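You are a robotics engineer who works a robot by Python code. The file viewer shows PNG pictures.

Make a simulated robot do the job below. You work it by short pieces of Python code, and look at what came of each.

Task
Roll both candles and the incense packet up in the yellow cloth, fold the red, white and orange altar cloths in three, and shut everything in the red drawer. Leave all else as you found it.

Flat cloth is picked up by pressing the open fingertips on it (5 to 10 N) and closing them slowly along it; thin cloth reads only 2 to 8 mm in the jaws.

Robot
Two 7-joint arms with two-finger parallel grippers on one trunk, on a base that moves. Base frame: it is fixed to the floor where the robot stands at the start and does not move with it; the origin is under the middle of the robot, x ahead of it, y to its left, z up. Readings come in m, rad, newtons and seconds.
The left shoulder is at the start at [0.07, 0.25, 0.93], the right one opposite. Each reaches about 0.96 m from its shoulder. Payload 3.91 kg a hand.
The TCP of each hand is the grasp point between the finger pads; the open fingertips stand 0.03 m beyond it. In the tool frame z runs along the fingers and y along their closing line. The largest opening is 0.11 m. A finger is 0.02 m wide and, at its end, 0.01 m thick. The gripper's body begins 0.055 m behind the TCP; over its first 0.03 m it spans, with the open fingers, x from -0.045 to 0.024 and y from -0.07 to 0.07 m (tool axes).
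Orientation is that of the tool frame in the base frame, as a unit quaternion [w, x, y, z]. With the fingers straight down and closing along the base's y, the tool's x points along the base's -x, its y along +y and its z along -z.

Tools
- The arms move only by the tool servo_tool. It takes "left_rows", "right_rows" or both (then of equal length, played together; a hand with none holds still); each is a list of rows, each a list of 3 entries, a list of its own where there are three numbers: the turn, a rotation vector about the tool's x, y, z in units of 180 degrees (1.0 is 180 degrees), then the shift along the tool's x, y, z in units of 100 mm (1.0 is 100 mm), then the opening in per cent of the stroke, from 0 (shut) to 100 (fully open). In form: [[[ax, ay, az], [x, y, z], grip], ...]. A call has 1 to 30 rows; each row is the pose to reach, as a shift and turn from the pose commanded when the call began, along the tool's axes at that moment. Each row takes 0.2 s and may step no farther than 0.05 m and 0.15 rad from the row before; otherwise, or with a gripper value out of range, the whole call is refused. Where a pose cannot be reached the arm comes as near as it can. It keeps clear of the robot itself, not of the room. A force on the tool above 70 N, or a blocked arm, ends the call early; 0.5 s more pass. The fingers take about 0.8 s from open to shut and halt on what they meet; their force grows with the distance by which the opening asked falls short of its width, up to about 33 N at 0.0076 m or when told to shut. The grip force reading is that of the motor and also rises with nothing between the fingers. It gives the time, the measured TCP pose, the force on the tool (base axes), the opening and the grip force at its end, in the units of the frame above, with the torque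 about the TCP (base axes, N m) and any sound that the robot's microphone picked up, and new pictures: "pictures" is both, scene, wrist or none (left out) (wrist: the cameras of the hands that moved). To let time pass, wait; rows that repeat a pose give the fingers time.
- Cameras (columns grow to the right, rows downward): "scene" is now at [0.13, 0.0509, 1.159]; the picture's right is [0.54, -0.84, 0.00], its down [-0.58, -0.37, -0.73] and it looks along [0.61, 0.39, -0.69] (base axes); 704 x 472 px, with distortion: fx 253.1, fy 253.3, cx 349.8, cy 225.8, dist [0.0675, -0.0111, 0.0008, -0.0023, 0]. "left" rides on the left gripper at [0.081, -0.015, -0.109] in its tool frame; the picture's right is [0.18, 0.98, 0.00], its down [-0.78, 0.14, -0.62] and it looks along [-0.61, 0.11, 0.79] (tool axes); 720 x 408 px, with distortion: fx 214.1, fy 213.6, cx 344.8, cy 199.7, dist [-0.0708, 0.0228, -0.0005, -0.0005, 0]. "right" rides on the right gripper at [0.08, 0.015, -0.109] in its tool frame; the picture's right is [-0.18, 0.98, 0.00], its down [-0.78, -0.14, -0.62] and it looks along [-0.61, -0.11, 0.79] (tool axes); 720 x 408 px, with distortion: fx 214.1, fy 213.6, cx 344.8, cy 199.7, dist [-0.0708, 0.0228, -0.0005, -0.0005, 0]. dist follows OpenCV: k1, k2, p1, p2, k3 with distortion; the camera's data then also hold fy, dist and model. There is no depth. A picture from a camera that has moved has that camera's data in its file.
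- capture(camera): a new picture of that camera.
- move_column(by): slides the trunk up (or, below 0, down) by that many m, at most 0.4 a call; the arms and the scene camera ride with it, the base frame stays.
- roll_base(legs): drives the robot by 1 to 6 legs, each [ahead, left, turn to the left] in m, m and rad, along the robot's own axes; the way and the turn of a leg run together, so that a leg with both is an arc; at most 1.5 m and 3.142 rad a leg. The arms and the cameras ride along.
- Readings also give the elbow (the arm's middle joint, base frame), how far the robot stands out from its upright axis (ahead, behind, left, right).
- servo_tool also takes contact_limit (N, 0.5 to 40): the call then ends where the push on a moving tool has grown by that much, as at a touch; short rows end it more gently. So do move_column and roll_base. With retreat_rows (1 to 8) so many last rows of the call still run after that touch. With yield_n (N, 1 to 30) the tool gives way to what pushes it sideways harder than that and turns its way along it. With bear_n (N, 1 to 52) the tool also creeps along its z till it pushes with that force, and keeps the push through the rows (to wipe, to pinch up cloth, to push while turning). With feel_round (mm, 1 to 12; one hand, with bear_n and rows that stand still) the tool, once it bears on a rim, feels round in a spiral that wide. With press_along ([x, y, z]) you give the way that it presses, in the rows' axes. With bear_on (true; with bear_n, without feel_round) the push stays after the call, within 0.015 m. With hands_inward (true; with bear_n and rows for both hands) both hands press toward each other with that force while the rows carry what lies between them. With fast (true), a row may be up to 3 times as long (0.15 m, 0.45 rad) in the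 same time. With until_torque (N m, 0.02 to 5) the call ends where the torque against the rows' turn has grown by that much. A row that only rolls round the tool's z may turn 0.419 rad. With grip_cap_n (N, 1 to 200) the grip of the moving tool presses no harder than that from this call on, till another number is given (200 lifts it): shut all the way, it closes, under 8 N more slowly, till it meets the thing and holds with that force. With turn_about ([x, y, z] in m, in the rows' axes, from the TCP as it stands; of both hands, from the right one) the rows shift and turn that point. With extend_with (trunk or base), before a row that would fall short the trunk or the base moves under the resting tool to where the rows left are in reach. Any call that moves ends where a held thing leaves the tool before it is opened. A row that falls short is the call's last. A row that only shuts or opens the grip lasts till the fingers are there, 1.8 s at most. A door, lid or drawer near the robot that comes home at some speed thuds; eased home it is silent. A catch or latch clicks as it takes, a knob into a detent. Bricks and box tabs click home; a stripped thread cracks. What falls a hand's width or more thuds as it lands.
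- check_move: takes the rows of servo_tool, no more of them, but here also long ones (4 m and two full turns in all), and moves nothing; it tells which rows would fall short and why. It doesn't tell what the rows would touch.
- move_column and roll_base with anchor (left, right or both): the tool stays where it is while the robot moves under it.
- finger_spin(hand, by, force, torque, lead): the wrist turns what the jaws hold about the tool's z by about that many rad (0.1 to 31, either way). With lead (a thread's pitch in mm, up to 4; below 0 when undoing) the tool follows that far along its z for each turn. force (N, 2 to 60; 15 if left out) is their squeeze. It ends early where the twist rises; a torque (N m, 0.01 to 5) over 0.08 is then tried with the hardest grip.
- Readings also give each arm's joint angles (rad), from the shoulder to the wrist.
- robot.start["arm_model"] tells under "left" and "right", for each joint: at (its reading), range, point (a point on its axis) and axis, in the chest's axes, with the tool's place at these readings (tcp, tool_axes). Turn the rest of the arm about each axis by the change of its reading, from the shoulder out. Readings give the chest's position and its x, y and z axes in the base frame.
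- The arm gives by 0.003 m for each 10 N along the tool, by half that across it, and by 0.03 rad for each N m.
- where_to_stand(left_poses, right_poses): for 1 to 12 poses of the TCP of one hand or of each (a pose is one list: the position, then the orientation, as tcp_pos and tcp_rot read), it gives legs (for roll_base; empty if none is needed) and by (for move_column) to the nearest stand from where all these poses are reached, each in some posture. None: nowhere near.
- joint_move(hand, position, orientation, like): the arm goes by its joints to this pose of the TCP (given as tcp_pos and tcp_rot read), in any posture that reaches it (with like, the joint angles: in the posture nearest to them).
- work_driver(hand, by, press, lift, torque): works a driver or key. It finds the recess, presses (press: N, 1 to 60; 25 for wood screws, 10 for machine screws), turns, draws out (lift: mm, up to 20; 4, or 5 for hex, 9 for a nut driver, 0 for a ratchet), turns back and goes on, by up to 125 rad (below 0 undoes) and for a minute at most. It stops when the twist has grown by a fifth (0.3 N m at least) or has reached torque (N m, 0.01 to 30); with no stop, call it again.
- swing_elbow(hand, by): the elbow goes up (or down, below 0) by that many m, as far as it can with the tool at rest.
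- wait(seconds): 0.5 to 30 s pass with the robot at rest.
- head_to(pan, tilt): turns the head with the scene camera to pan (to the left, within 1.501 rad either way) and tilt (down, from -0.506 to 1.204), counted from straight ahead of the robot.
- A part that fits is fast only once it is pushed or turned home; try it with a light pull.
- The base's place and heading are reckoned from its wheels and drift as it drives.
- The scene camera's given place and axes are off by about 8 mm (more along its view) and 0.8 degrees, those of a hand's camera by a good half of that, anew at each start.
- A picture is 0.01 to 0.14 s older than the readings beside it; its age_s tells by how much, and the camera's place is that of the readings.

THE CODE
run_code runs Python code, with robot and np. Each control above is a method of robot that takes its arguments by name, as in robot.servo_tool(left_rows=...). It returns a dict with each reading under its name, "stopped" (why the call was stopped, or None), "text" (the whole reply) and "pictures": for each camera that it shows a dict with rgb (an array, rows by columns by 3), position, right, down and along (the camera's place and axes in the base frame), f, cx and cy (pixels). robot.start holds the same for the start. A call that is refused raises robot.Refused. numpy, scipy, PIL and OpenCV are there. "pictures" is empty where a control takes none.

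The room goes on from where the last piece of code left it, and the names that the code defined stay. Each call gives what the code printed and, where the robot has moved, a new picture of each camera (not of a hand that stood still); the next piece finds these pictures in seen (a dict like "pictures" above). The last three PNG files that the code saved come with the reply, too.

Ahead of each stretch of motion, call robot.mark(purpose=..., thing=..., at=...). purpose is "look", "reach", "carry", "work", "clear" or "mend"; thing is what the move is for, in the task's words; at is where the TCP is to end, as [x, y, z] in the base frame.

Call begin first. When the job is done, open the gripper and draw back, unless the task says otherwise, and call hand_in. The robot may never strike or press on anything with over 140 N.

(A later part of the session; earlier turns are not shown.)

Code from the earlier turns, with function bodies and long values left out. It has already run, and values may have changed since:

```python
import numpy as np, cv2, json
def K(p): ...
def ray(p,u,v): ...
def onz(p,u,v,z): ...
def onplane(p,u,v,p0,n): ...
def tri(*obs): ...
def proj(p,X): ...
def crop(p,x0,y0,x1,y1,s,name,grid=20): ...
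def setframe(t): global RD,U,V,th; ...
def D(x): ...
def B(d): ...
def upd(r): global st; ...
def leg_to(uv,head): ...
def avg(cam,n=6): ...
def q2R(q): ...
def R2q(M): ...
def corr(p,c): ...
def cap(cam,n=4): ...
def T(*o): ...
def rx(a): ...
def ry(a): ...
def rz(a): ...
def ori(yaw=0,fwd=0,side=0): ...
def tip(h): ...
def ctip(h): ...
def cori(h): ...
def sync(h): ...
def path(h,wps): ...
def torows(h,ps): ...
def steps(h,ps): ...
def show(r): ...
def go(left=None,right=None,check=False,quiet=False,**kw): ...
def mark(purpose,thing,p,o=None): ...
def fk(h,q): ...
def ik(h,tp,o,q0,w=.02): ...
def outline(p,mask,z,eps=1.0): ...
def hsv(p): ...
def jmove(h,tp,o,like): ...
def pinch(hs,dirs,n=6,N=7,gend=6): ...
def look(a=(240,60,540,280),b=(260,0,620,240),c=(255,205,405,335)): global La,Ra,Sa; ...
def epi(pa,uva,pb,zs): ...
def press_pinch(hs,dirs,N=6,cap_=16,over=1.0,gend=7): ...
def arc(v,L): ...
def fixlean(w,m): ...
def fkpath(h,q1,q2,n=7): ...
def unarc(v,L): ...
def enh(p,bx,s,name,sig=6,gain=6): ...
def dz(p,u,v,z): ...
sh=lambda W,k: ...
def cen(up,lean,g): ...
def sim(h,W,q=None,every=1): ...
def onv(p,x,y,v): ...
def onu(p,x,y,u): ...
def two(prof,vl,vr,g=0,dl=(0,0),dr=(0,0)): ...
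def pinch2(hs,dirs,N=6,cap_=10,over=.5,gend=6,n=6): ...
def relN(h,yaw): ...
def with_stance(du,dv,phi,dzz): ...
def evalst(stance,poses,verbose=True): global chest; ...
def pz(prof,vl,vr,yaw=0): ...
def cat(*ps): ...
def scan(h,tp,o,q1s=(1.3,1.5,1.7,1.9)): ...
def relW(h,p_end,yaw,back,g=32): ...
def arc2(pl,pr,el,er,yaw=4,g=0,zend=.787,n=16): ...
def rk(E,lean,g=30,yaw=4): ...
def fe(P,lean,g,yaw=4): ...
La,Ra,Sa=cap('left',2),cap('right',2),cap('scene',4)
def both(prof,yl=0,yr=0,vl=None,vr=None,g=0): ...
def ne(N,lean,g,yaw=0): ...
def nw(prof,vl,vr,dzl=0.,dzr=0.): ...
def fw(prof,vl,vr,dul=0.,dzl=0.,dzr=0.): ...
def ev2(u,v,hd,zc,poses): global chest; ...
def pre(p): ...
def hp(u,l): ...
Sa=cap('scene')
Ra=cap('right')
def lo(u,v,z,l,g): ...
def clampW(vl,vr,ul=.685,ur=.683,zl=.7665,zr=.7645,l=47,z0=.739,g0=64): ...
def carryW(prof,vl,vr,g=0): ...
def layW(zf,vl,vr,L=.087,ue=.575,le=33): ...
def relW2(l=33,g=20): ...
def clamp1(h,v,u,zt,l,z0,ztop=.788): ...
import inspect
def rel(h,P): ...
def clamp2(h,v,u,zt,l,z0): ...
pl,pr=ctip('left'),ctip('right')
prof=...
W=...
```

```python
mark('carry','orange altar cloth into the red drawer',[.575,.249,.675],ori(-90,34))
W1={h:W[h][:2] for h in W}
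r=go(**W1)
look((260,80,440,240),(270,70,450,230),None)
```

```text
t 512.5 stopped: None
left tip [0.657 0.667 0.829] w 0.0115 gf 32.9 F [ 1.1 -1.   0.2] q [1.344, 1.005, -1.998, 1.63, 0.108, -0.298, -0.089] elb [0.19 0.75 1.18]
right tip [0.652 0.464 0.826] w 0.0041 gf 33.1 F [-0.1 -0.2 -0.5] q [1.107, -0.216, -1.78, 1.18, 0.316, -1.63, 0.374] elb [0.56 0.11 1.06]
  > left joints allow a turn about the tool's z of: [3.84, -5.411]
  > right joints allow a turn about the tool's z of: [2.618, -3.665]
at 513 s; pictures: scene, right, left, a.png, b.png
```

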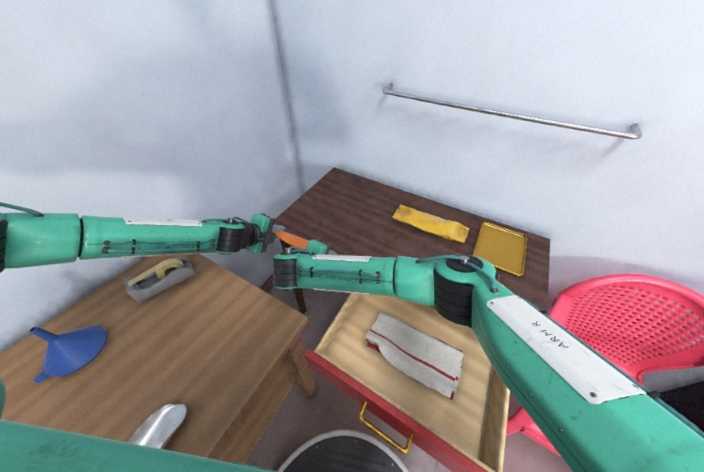

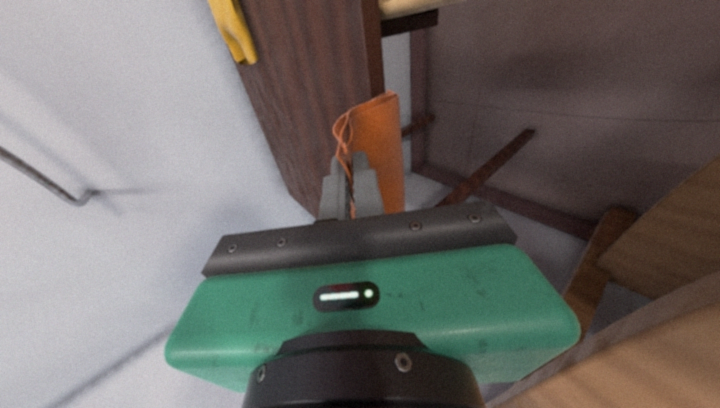

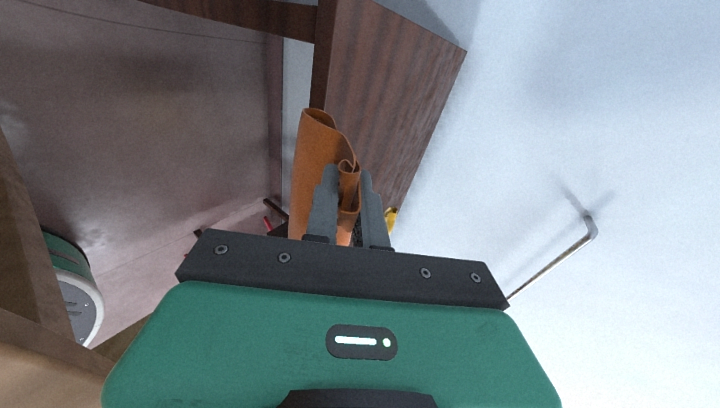

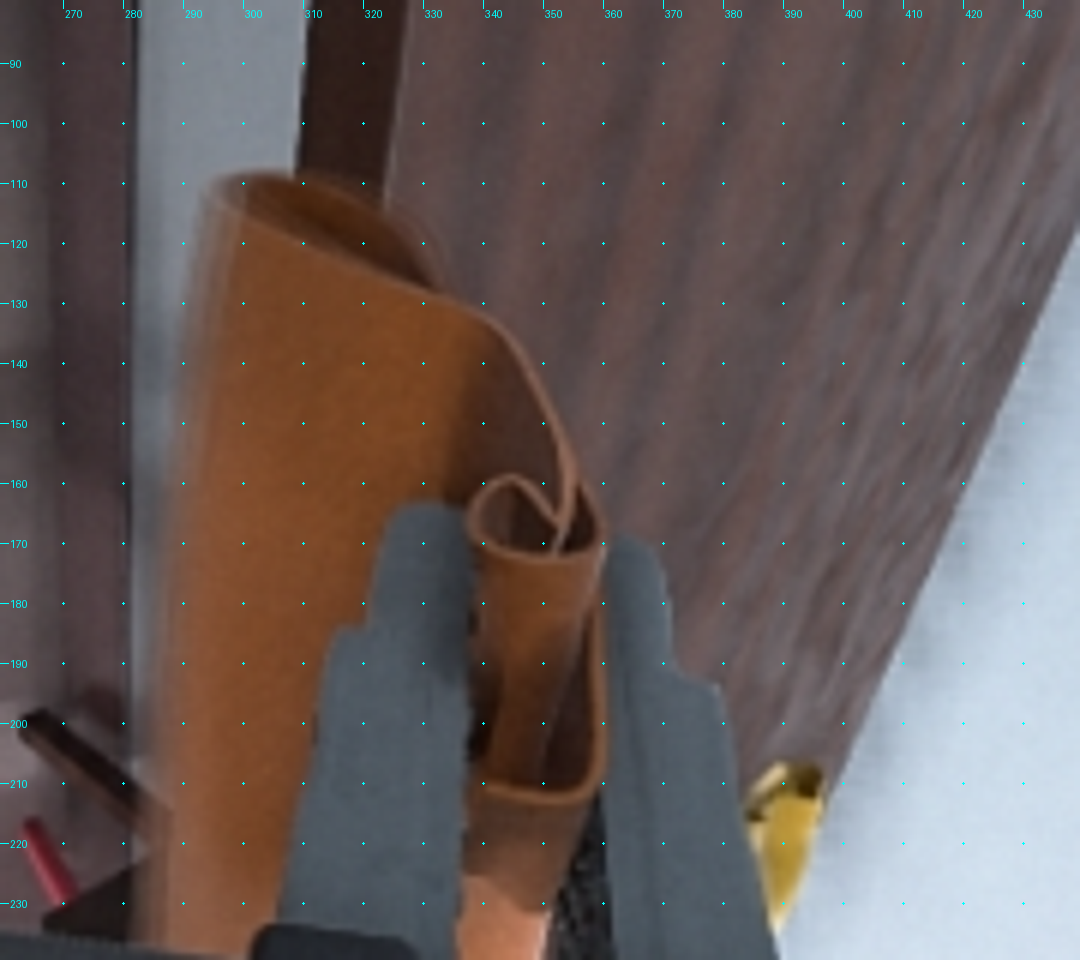

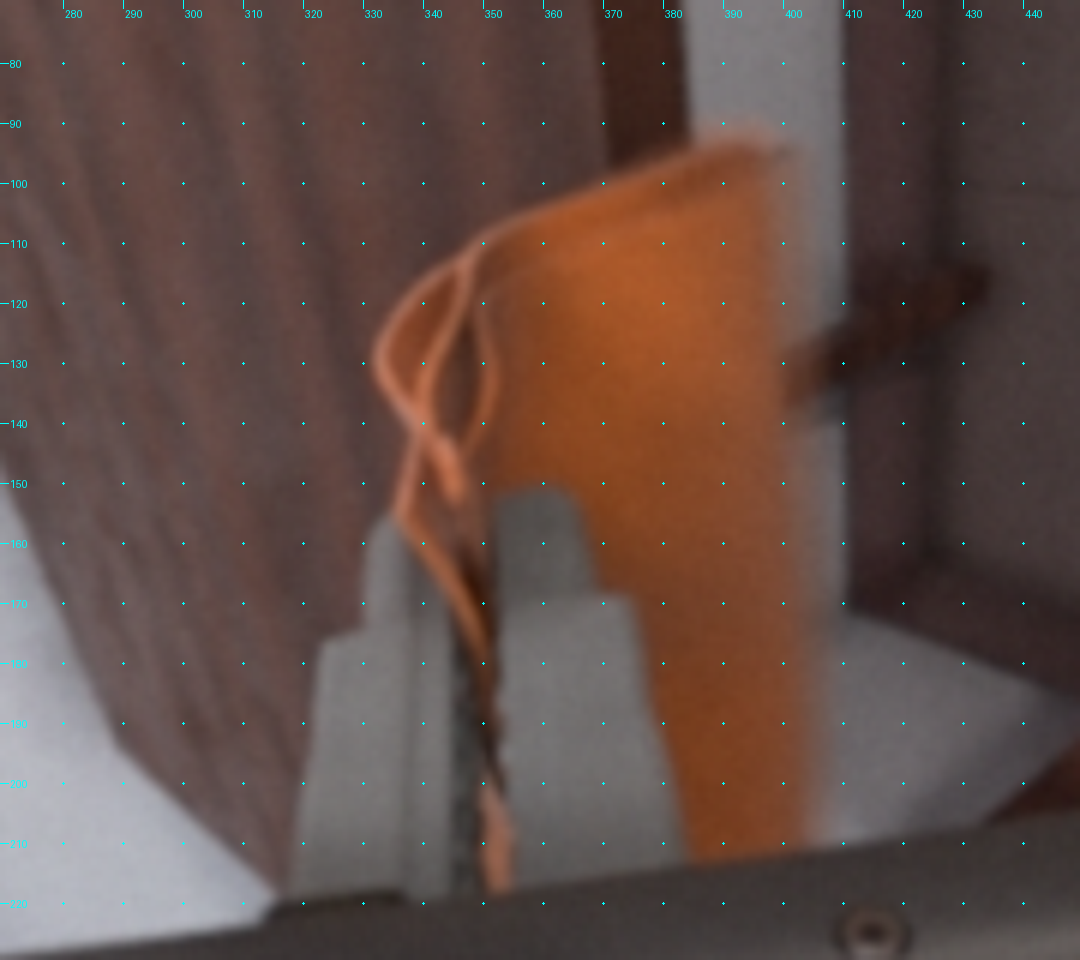

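```python
W2={h:[(k-7,p,o,g) for k,p,o,g in W[h][2:]] for h in W}
r=go(**W2)
look((160,60,460,280),(280,20,600,240),(330,270,490,400))
```

```text
t 517.7 stopped: None
left tip [0.643 0.25  0.769] w 0.0115 gf 33.1 F [ 0.9 -0.8  0.3] q [1.147, 0.284, -1.998, 1.792, 0.112, -1.15, 0.161] elb [0.39 0.58 1.07]
right tip [0.644 0.046 0.768] w 0.0041 gf 32.9 F [-0.3 -0.1  0.1] q [1.052, 0.768, -2.033, 2.121, 0.021, -1.567, 0.579] elb [ 0.6  -0.26  1.08]
  > left joints allow a turn about the tool's z of: [3.84, -4.363]
  > right joints allow a turn about the tool's z of: [4.014, -4.014]
at 518 s; pictures: scene, right, left, a.png, b.png, c.png
```

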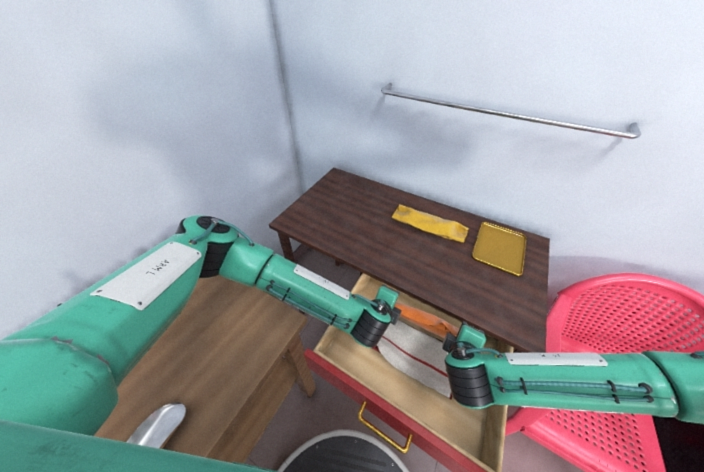

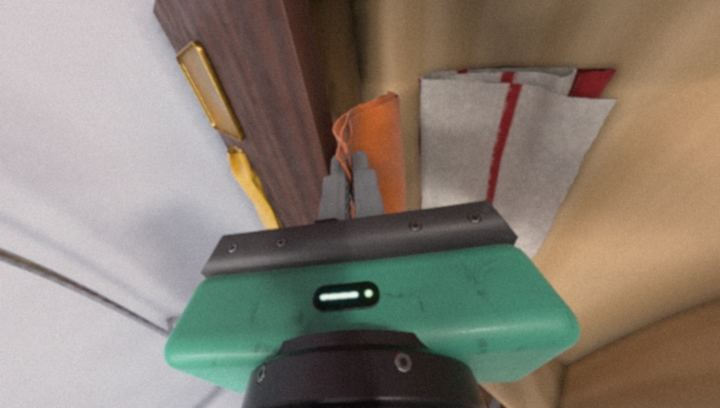

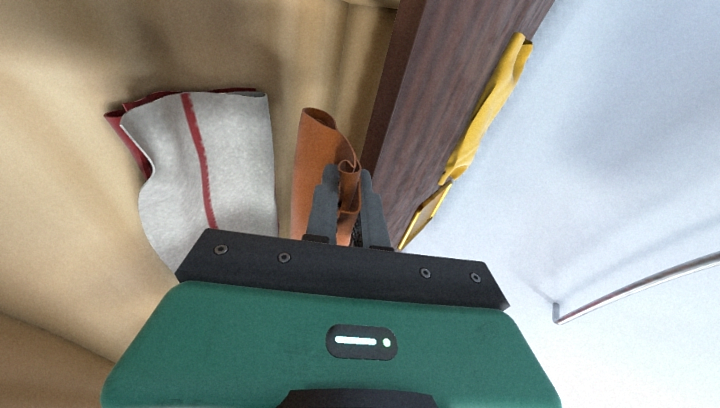

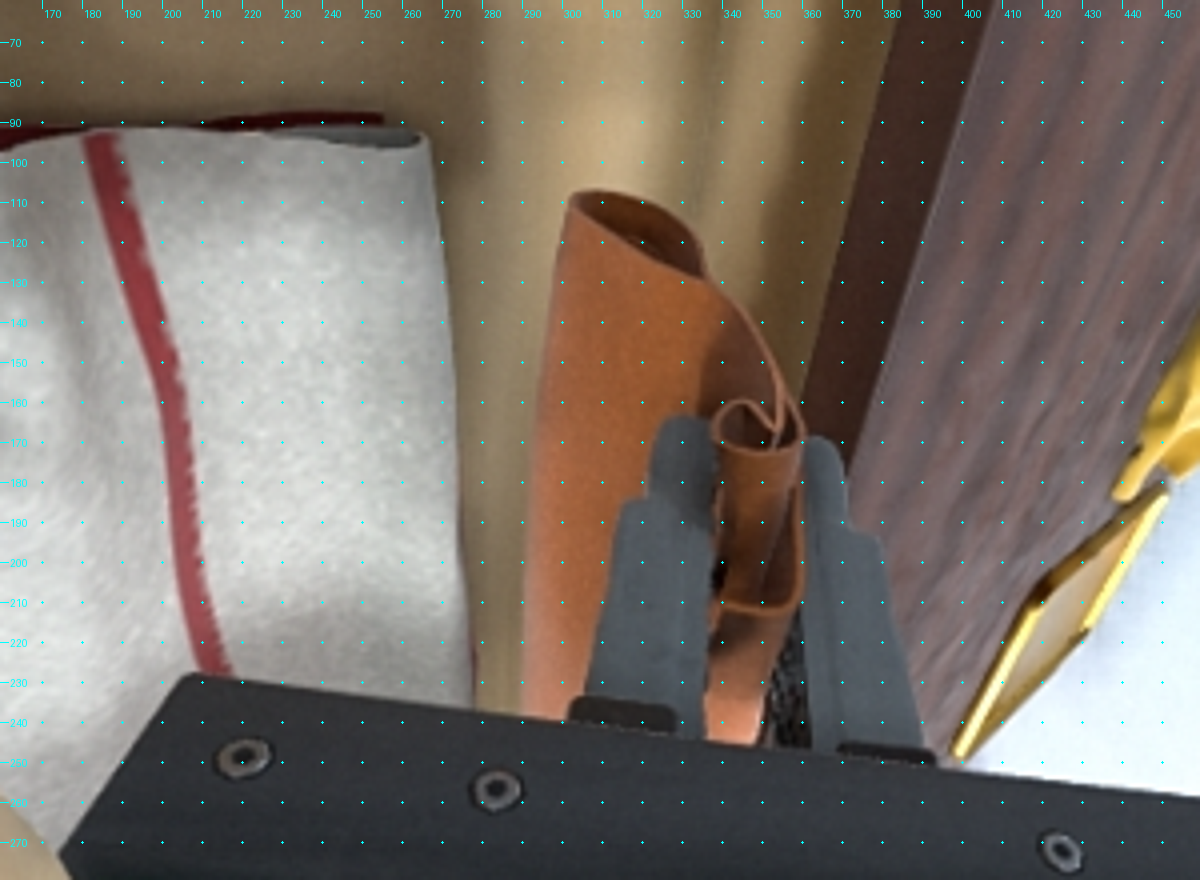

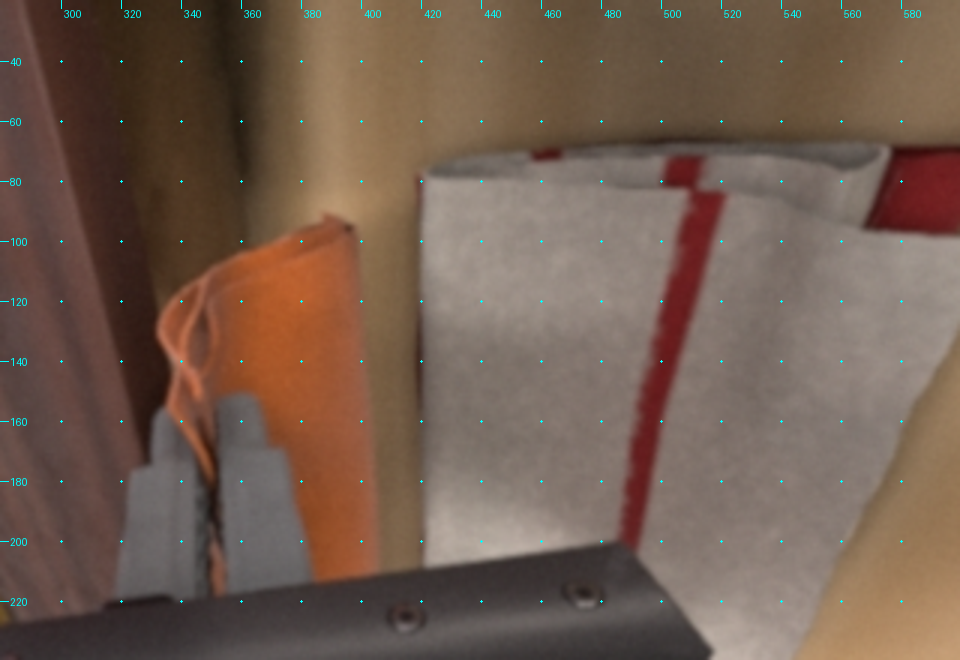

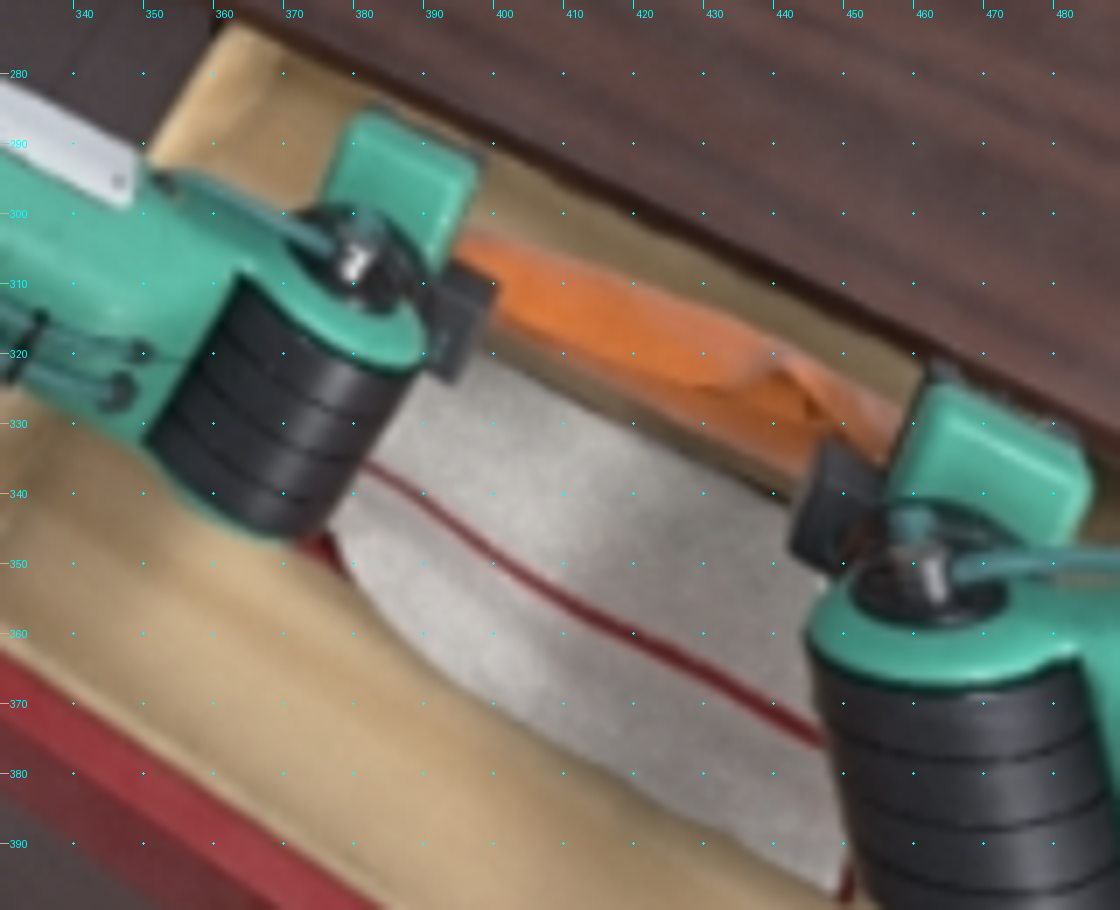

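```python
for v in (.275,.282): print('L low',onv(La,302,110,v))
for v in (.012,.018): print('R low',onv(Ra,397,95,v))
print('white far',onv(La,266,95,.279),onv(Ra,420,78,.013),'hem L',onv(La,121,124,.27),onv(La,153,172,.235))
print(dz(Sa,405,317,.69),dz(Sa,440,336,.69))
```

```text
L low [0.656 0.275 0.701]
L low [0.641 0.282 0.72 ]
R low [0.633 0.012 0.717]
R low [0.648 0.018 0.696]
white far [0.642 0.279 0.666] [0.65  0.013 0.657] hem L [0.538 0.27  0.677] [0.543 0.235 0.678]
[0.649 0.194 0.69 ] [0.648 0.084 0.69 ]
at 518 s; pictures: none, as the robot has not moved
```

```python
W=carryW([(3,.637,0,.740,47),(6,.622,0,.724,44),(9,.599,0,.704,40),(12,.580,0,.686,37),(15,.570,0,.675,35)],.249,.046)
r=go(**W)
look((240,90,420,230),(260,70,460,230),(340,280,500,400))
```

```text
t 521.2 stopped: None
left tip [0.57  0.25  0.675] w 0.0111 gf 32.7 F [ 0.8 -0.9  0.4] q [1.033, 0.278, -2.066, 1.731, 0.192, -1.105, 0.152] elb [0.37 0.57 1.03]
right tip [0.57  0.045 0.676] w 0.0037 gf 32.6 F [-0.  -0.7 -0.2] q [0.901, 0.698, -2.053, 2.012, 0.068, -1.445, 0.639] elb [ 0.58 -0.25  1.04]
  > left joints allow a turn about the tool's z of: [3.665, -4.363]
  > right joints allow a turn about the tool's z of: [4.014, -4.014]
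at 521 s; pictures: scene, right, left, a.png, b.png, c.png
```

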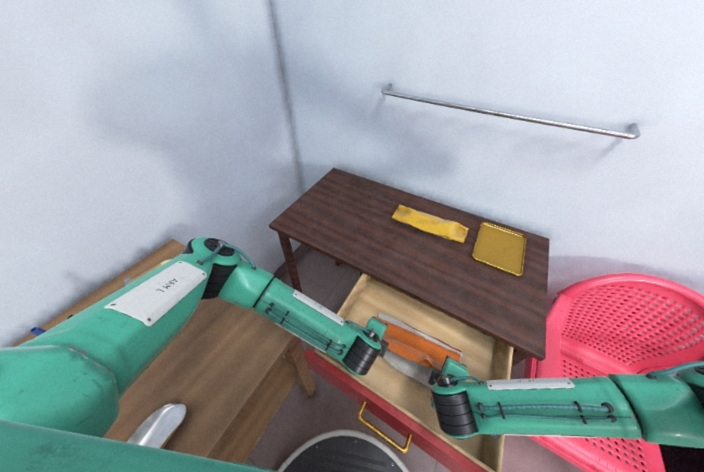

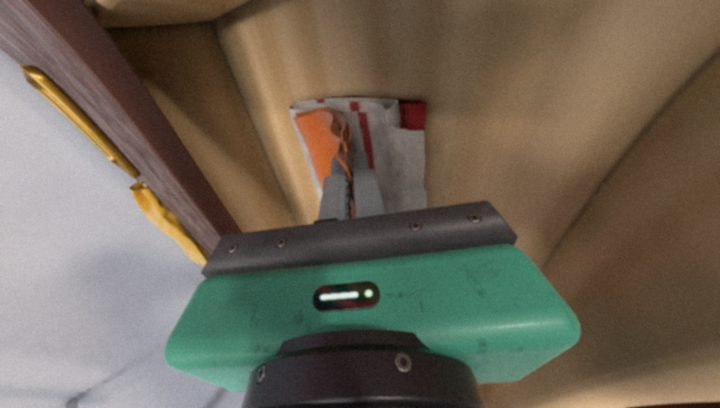

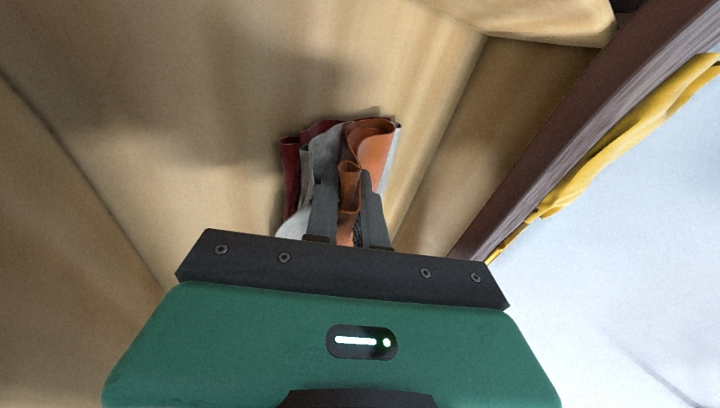

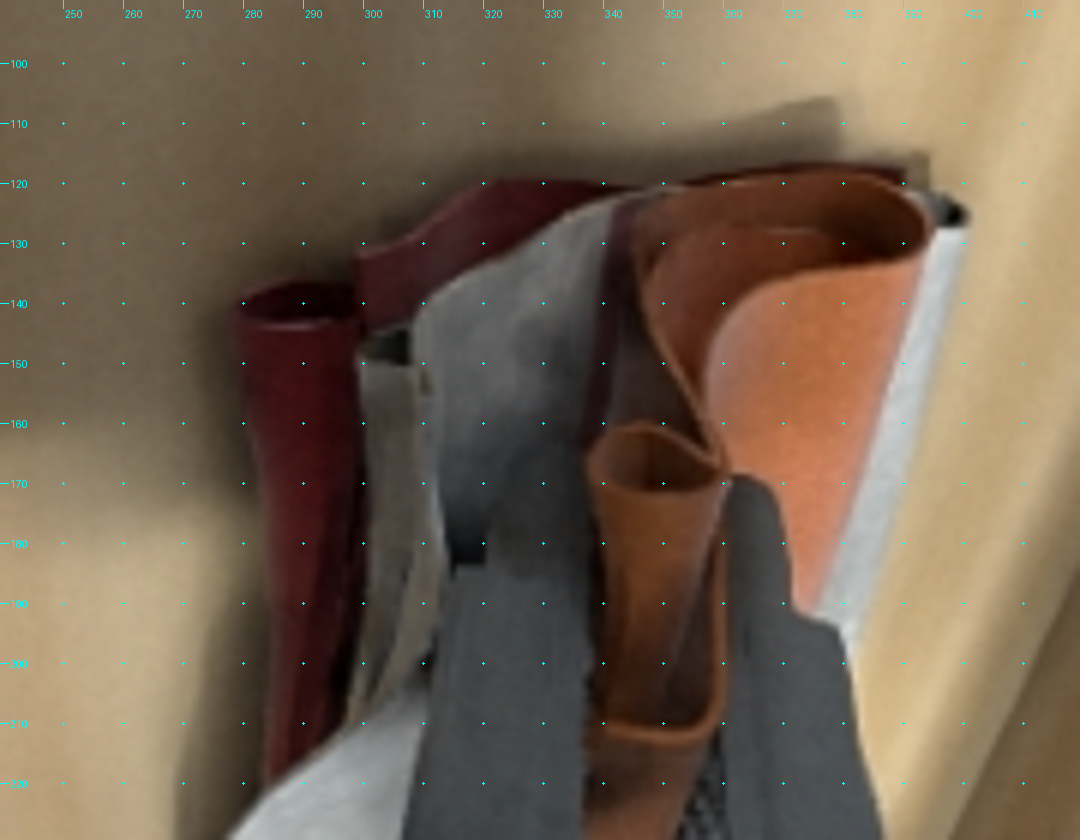

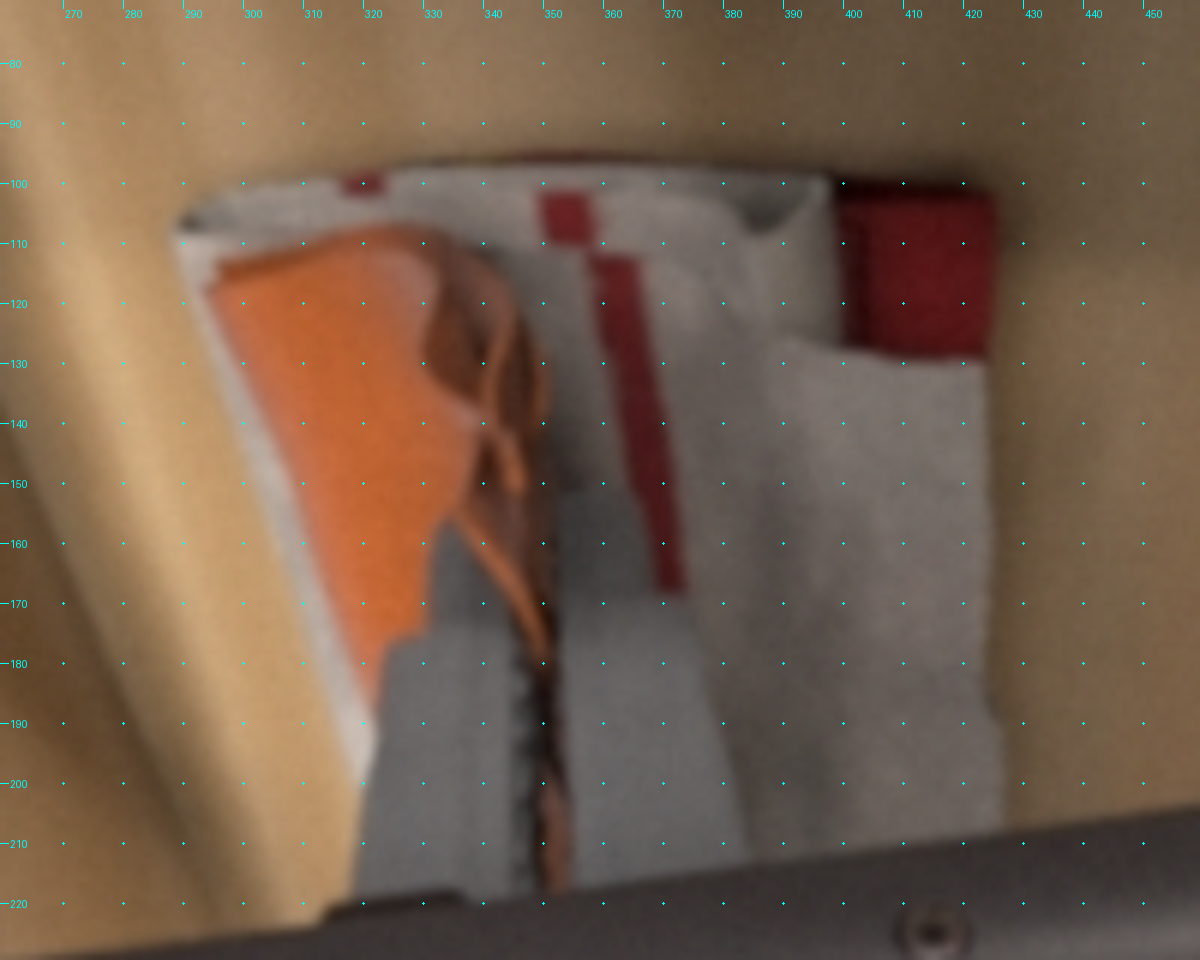

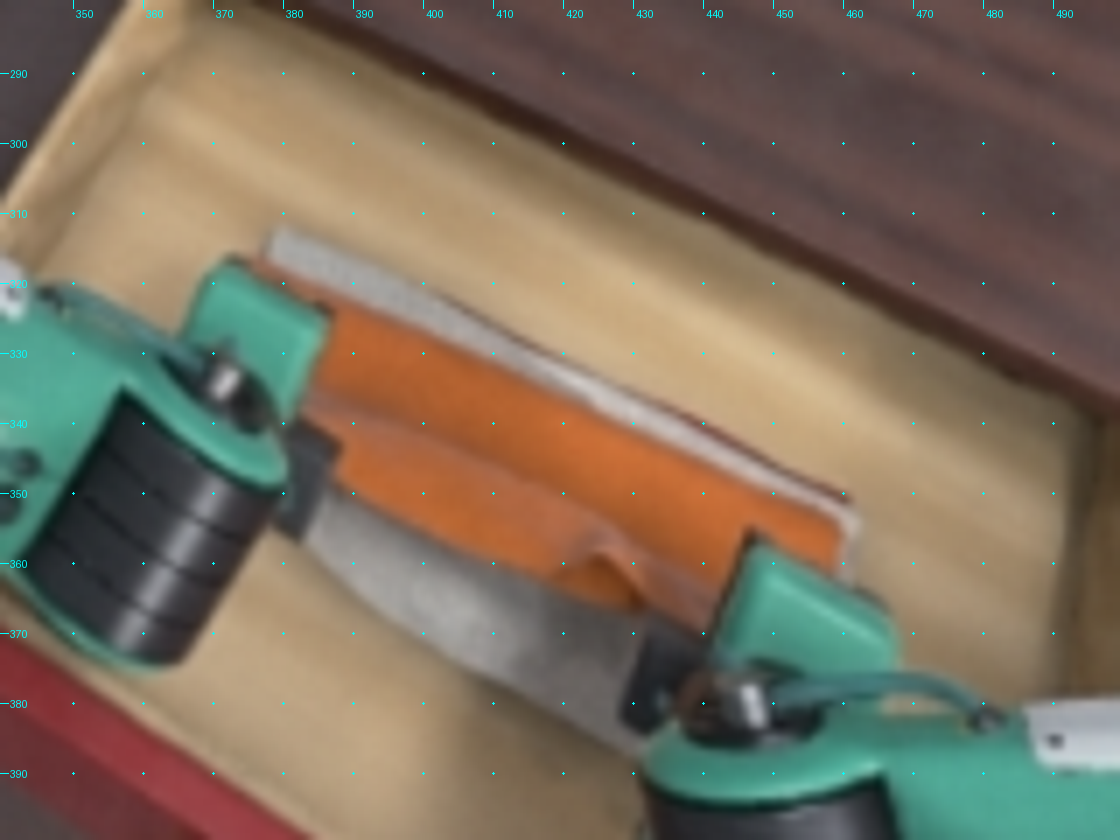

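```python
W=relW2(l=35,g=25)
W['left'].append((13,[.548,.262,.772],ori(-90,33),32))
W['right'].append((13,[.548,.052,.772],ori(90,33),32))
mark('clear','orange altar cloth',[.548,.262,.772],ori(-90,33))
r=go(**W)
look((220,60,420,260),(300,30,520,230),(340,280,500,400))
```

```text
t 524.5 stopped: None
left tip [0.549 0.263 0.773] w 0.0311 gf 0.1 F [ 0.6 -0.8  0.2] q [1.175, 0.37, -2.011, 2.012, 0.349, -1.257, 0.098] elb [0.38 0.61 1.09]
right tip [0.549 0.052 0.772] w 0.0307 gf 0.1 F [ 0.2 -0.7  0.2] q [1.007, 0.745, -2.007, 2.281, 0.197, -1.628, 0.593] elb [ 0.6  -0.26  1.07]
  > left joints allow a turn about the tool's z of: [3.665, -4.538]
  > right joints allow a turn about the tool's z of: [4.014, -4.014]
at 524 s; pictures: scene, right, left, a.png, b.png, c.png
```

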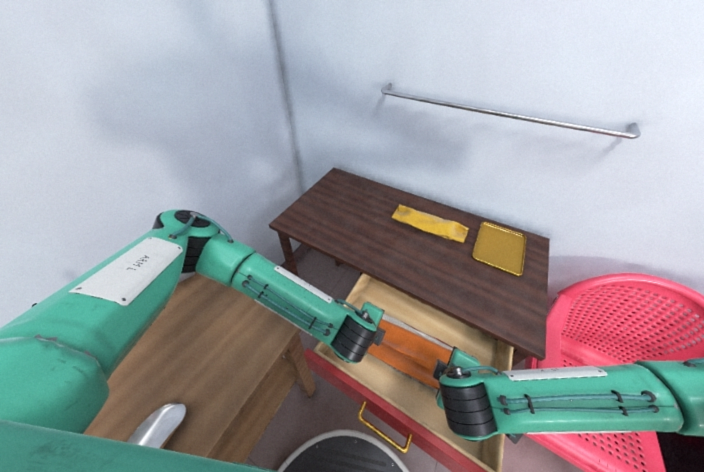

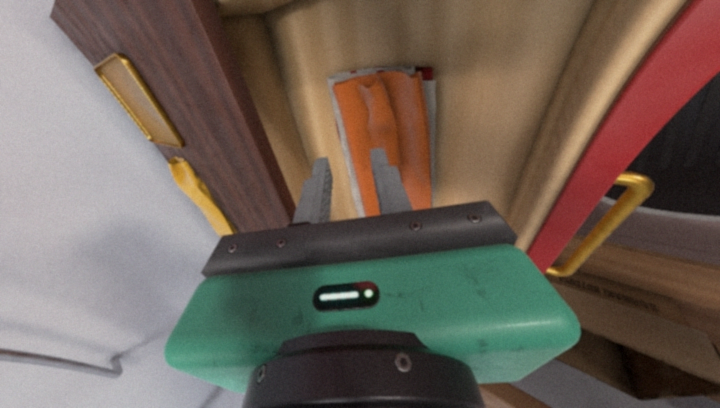

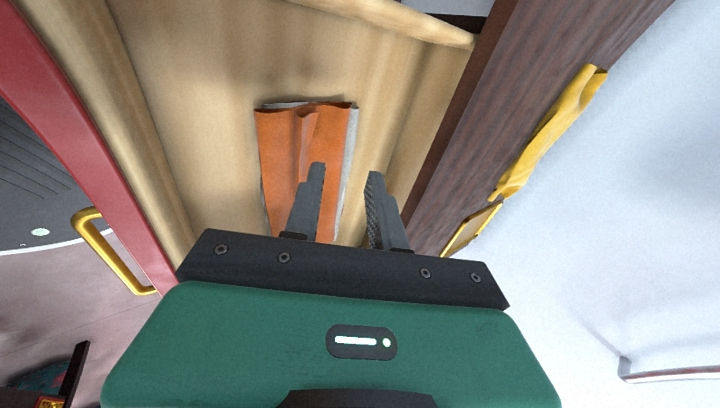

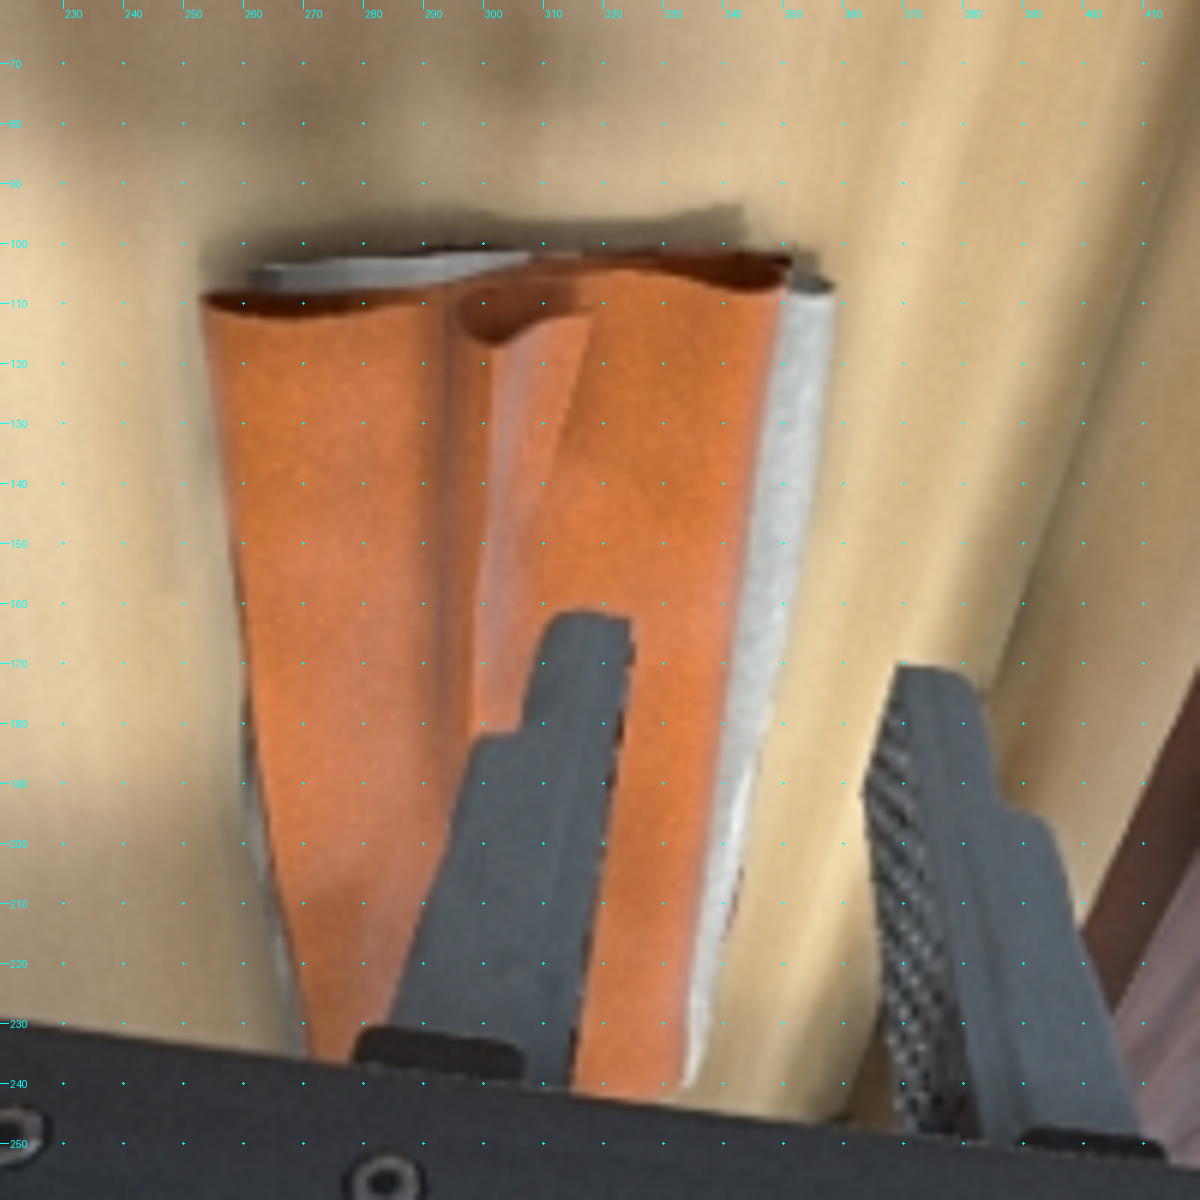

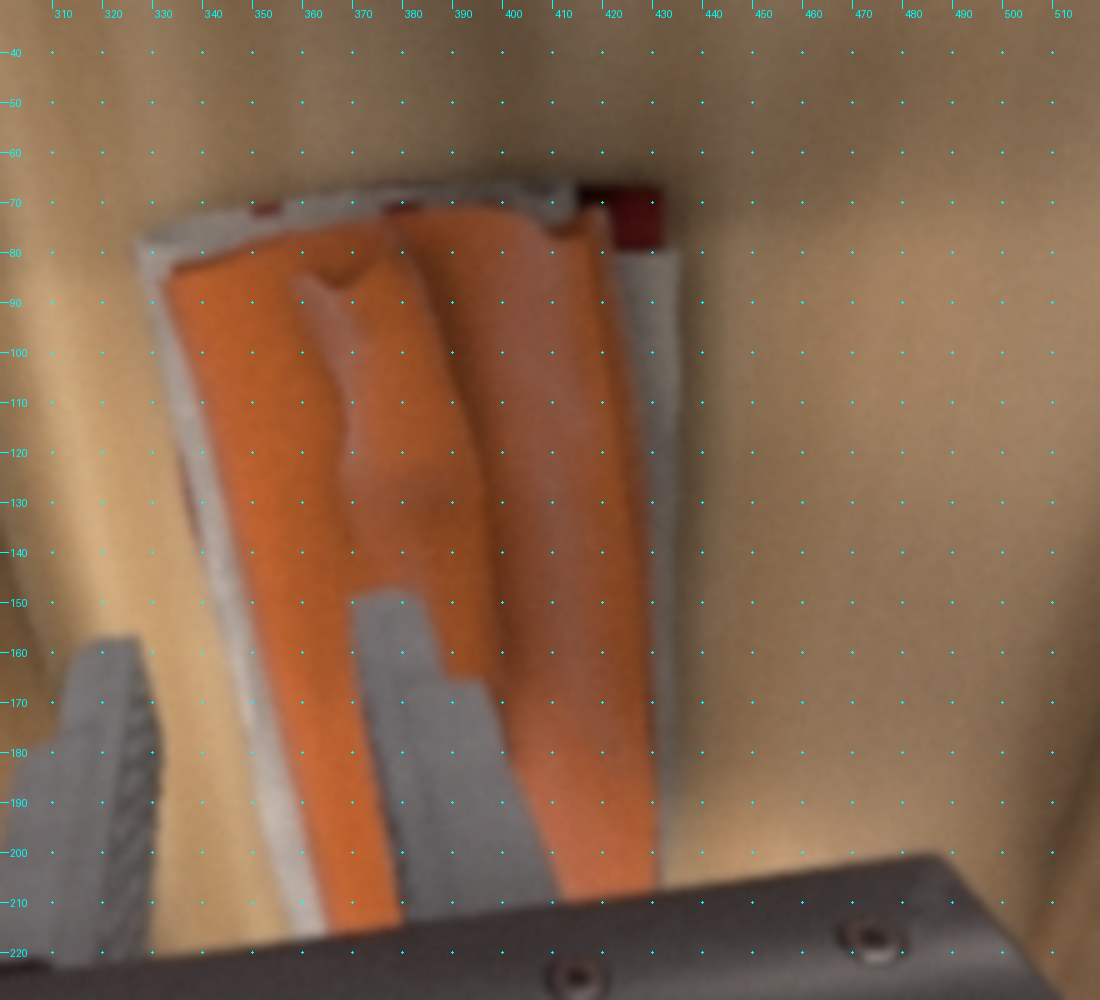

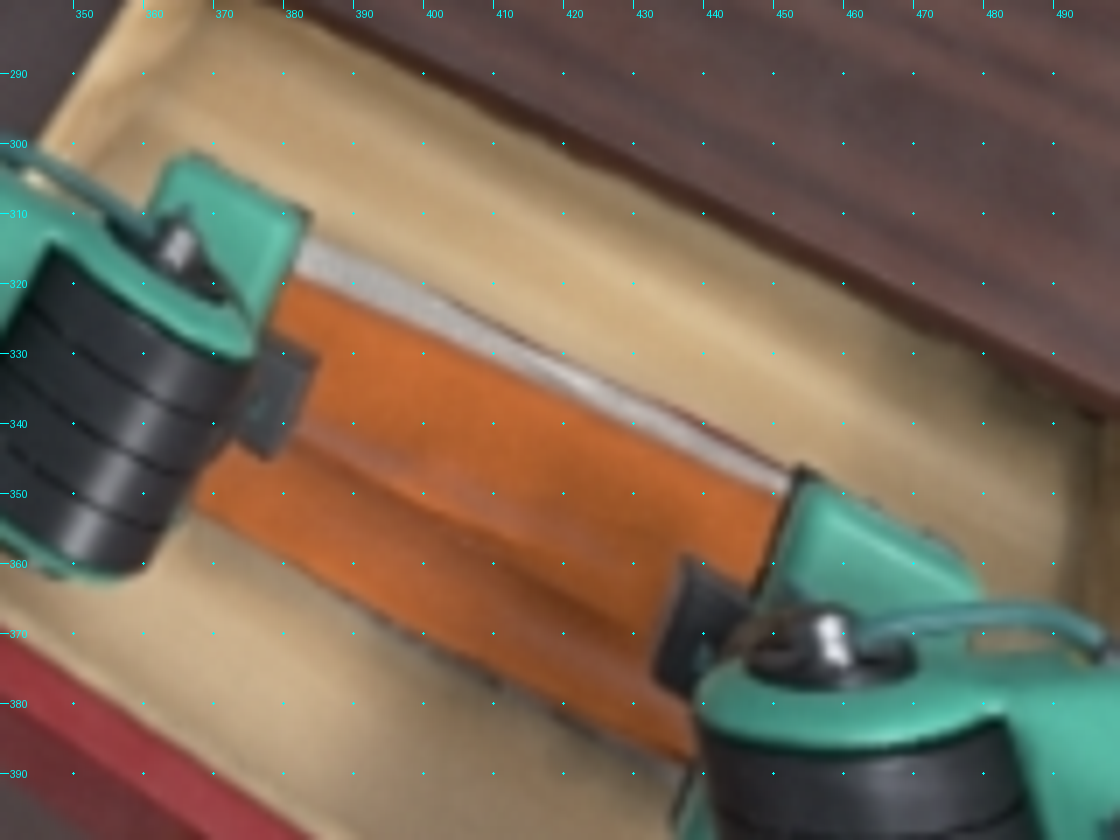

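```python
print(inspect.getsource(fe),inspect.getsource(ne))
for v in (.274,.279,.284): print('L',v,'near',onv(La,253,109,v),'loop',onv(La,295,112,v),'top',onv(La,302,117,v),'hem',onv(La,318,112,v),'layer',onv(La,322,104,v),'far',onv(La,351,105,v))
for v in (.015,.02,.025): print('R',v,'near',onv(Ra,421,72,v),'loop',onv(Ra,378,77,v),'top',onv(Ra,367,87,v),'hem',onv(Ra,358,86,v),'far',onv(Ra,333,85,v))
for z in (.67,.68): print(z,'hem line L',[dz(La,*p,z) for p in((318,112),(312,135),(308,160))],'R',[dz(Ra,*p,z) for p in((358,86),(369,108),(367,128),(371,145))],'loop R',[dz(Ra,*p,z) for p in((380,80),(392,110),(398,150))])
enh(Sa,(360,305,460,395),11,'c.png',sig=6,gain=5)
enh(La,(245,90,365,210),9,'a.png',sig=6,gain=4)
enh(Ra,(320,60,440,180),9,'b.png',sig=6,gain=4)
```

```text
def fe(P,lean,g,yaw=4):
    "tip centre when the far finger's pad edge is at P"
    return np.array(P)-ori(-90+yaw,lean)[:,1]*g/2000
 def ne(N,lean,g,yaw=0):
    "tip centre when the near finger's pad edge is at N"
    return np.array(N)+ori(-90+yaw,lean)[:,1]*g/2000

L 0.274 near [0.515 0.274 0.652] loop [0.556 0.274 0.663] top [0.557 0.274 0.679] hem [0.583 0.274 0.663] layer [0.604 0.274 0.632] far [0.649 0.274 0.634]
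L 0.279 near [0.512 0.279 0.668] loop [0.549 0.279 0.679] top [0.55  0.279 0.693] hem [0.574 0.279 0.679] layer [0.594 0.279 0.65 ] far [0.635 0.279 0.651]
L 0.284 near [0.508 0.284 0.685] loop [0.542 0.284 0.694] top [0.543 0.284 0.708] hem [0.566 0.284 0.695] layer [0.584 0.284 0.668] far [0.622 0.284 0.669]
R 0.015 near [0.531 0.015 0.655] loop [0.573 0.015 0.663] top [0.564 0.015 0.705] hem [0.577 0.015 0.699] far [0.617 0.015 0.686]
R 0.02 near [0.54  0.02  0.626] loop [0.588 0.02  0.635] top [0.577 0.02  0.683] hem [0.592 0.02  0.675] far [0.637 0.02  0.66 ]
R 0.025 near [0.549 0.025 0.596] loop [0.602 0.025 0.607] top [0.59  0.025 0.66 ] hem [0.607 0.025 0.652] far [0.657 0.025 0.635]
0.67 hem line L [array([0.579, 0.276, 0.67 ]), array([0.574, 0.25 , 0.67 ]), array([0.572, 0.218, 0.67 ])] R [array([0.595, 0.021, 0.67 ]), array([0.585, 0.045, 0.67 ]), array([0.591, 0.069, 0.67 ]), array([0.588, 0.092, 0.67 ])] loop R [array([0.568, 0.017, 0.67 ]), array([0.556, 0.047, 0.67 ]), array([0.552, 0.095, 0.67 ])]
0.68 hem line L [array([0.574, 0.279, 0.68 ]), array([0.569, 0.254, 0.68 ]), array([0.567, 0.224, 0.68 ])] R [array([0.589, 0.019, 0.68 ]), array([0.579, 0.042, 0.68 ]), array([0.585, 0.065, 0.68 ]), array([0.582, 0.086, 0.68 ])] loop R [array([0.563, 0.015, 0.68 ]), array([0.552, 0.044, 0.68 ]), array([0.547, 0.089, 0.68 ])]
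at 524 s; pictures: c.png, a.png, b.png
```

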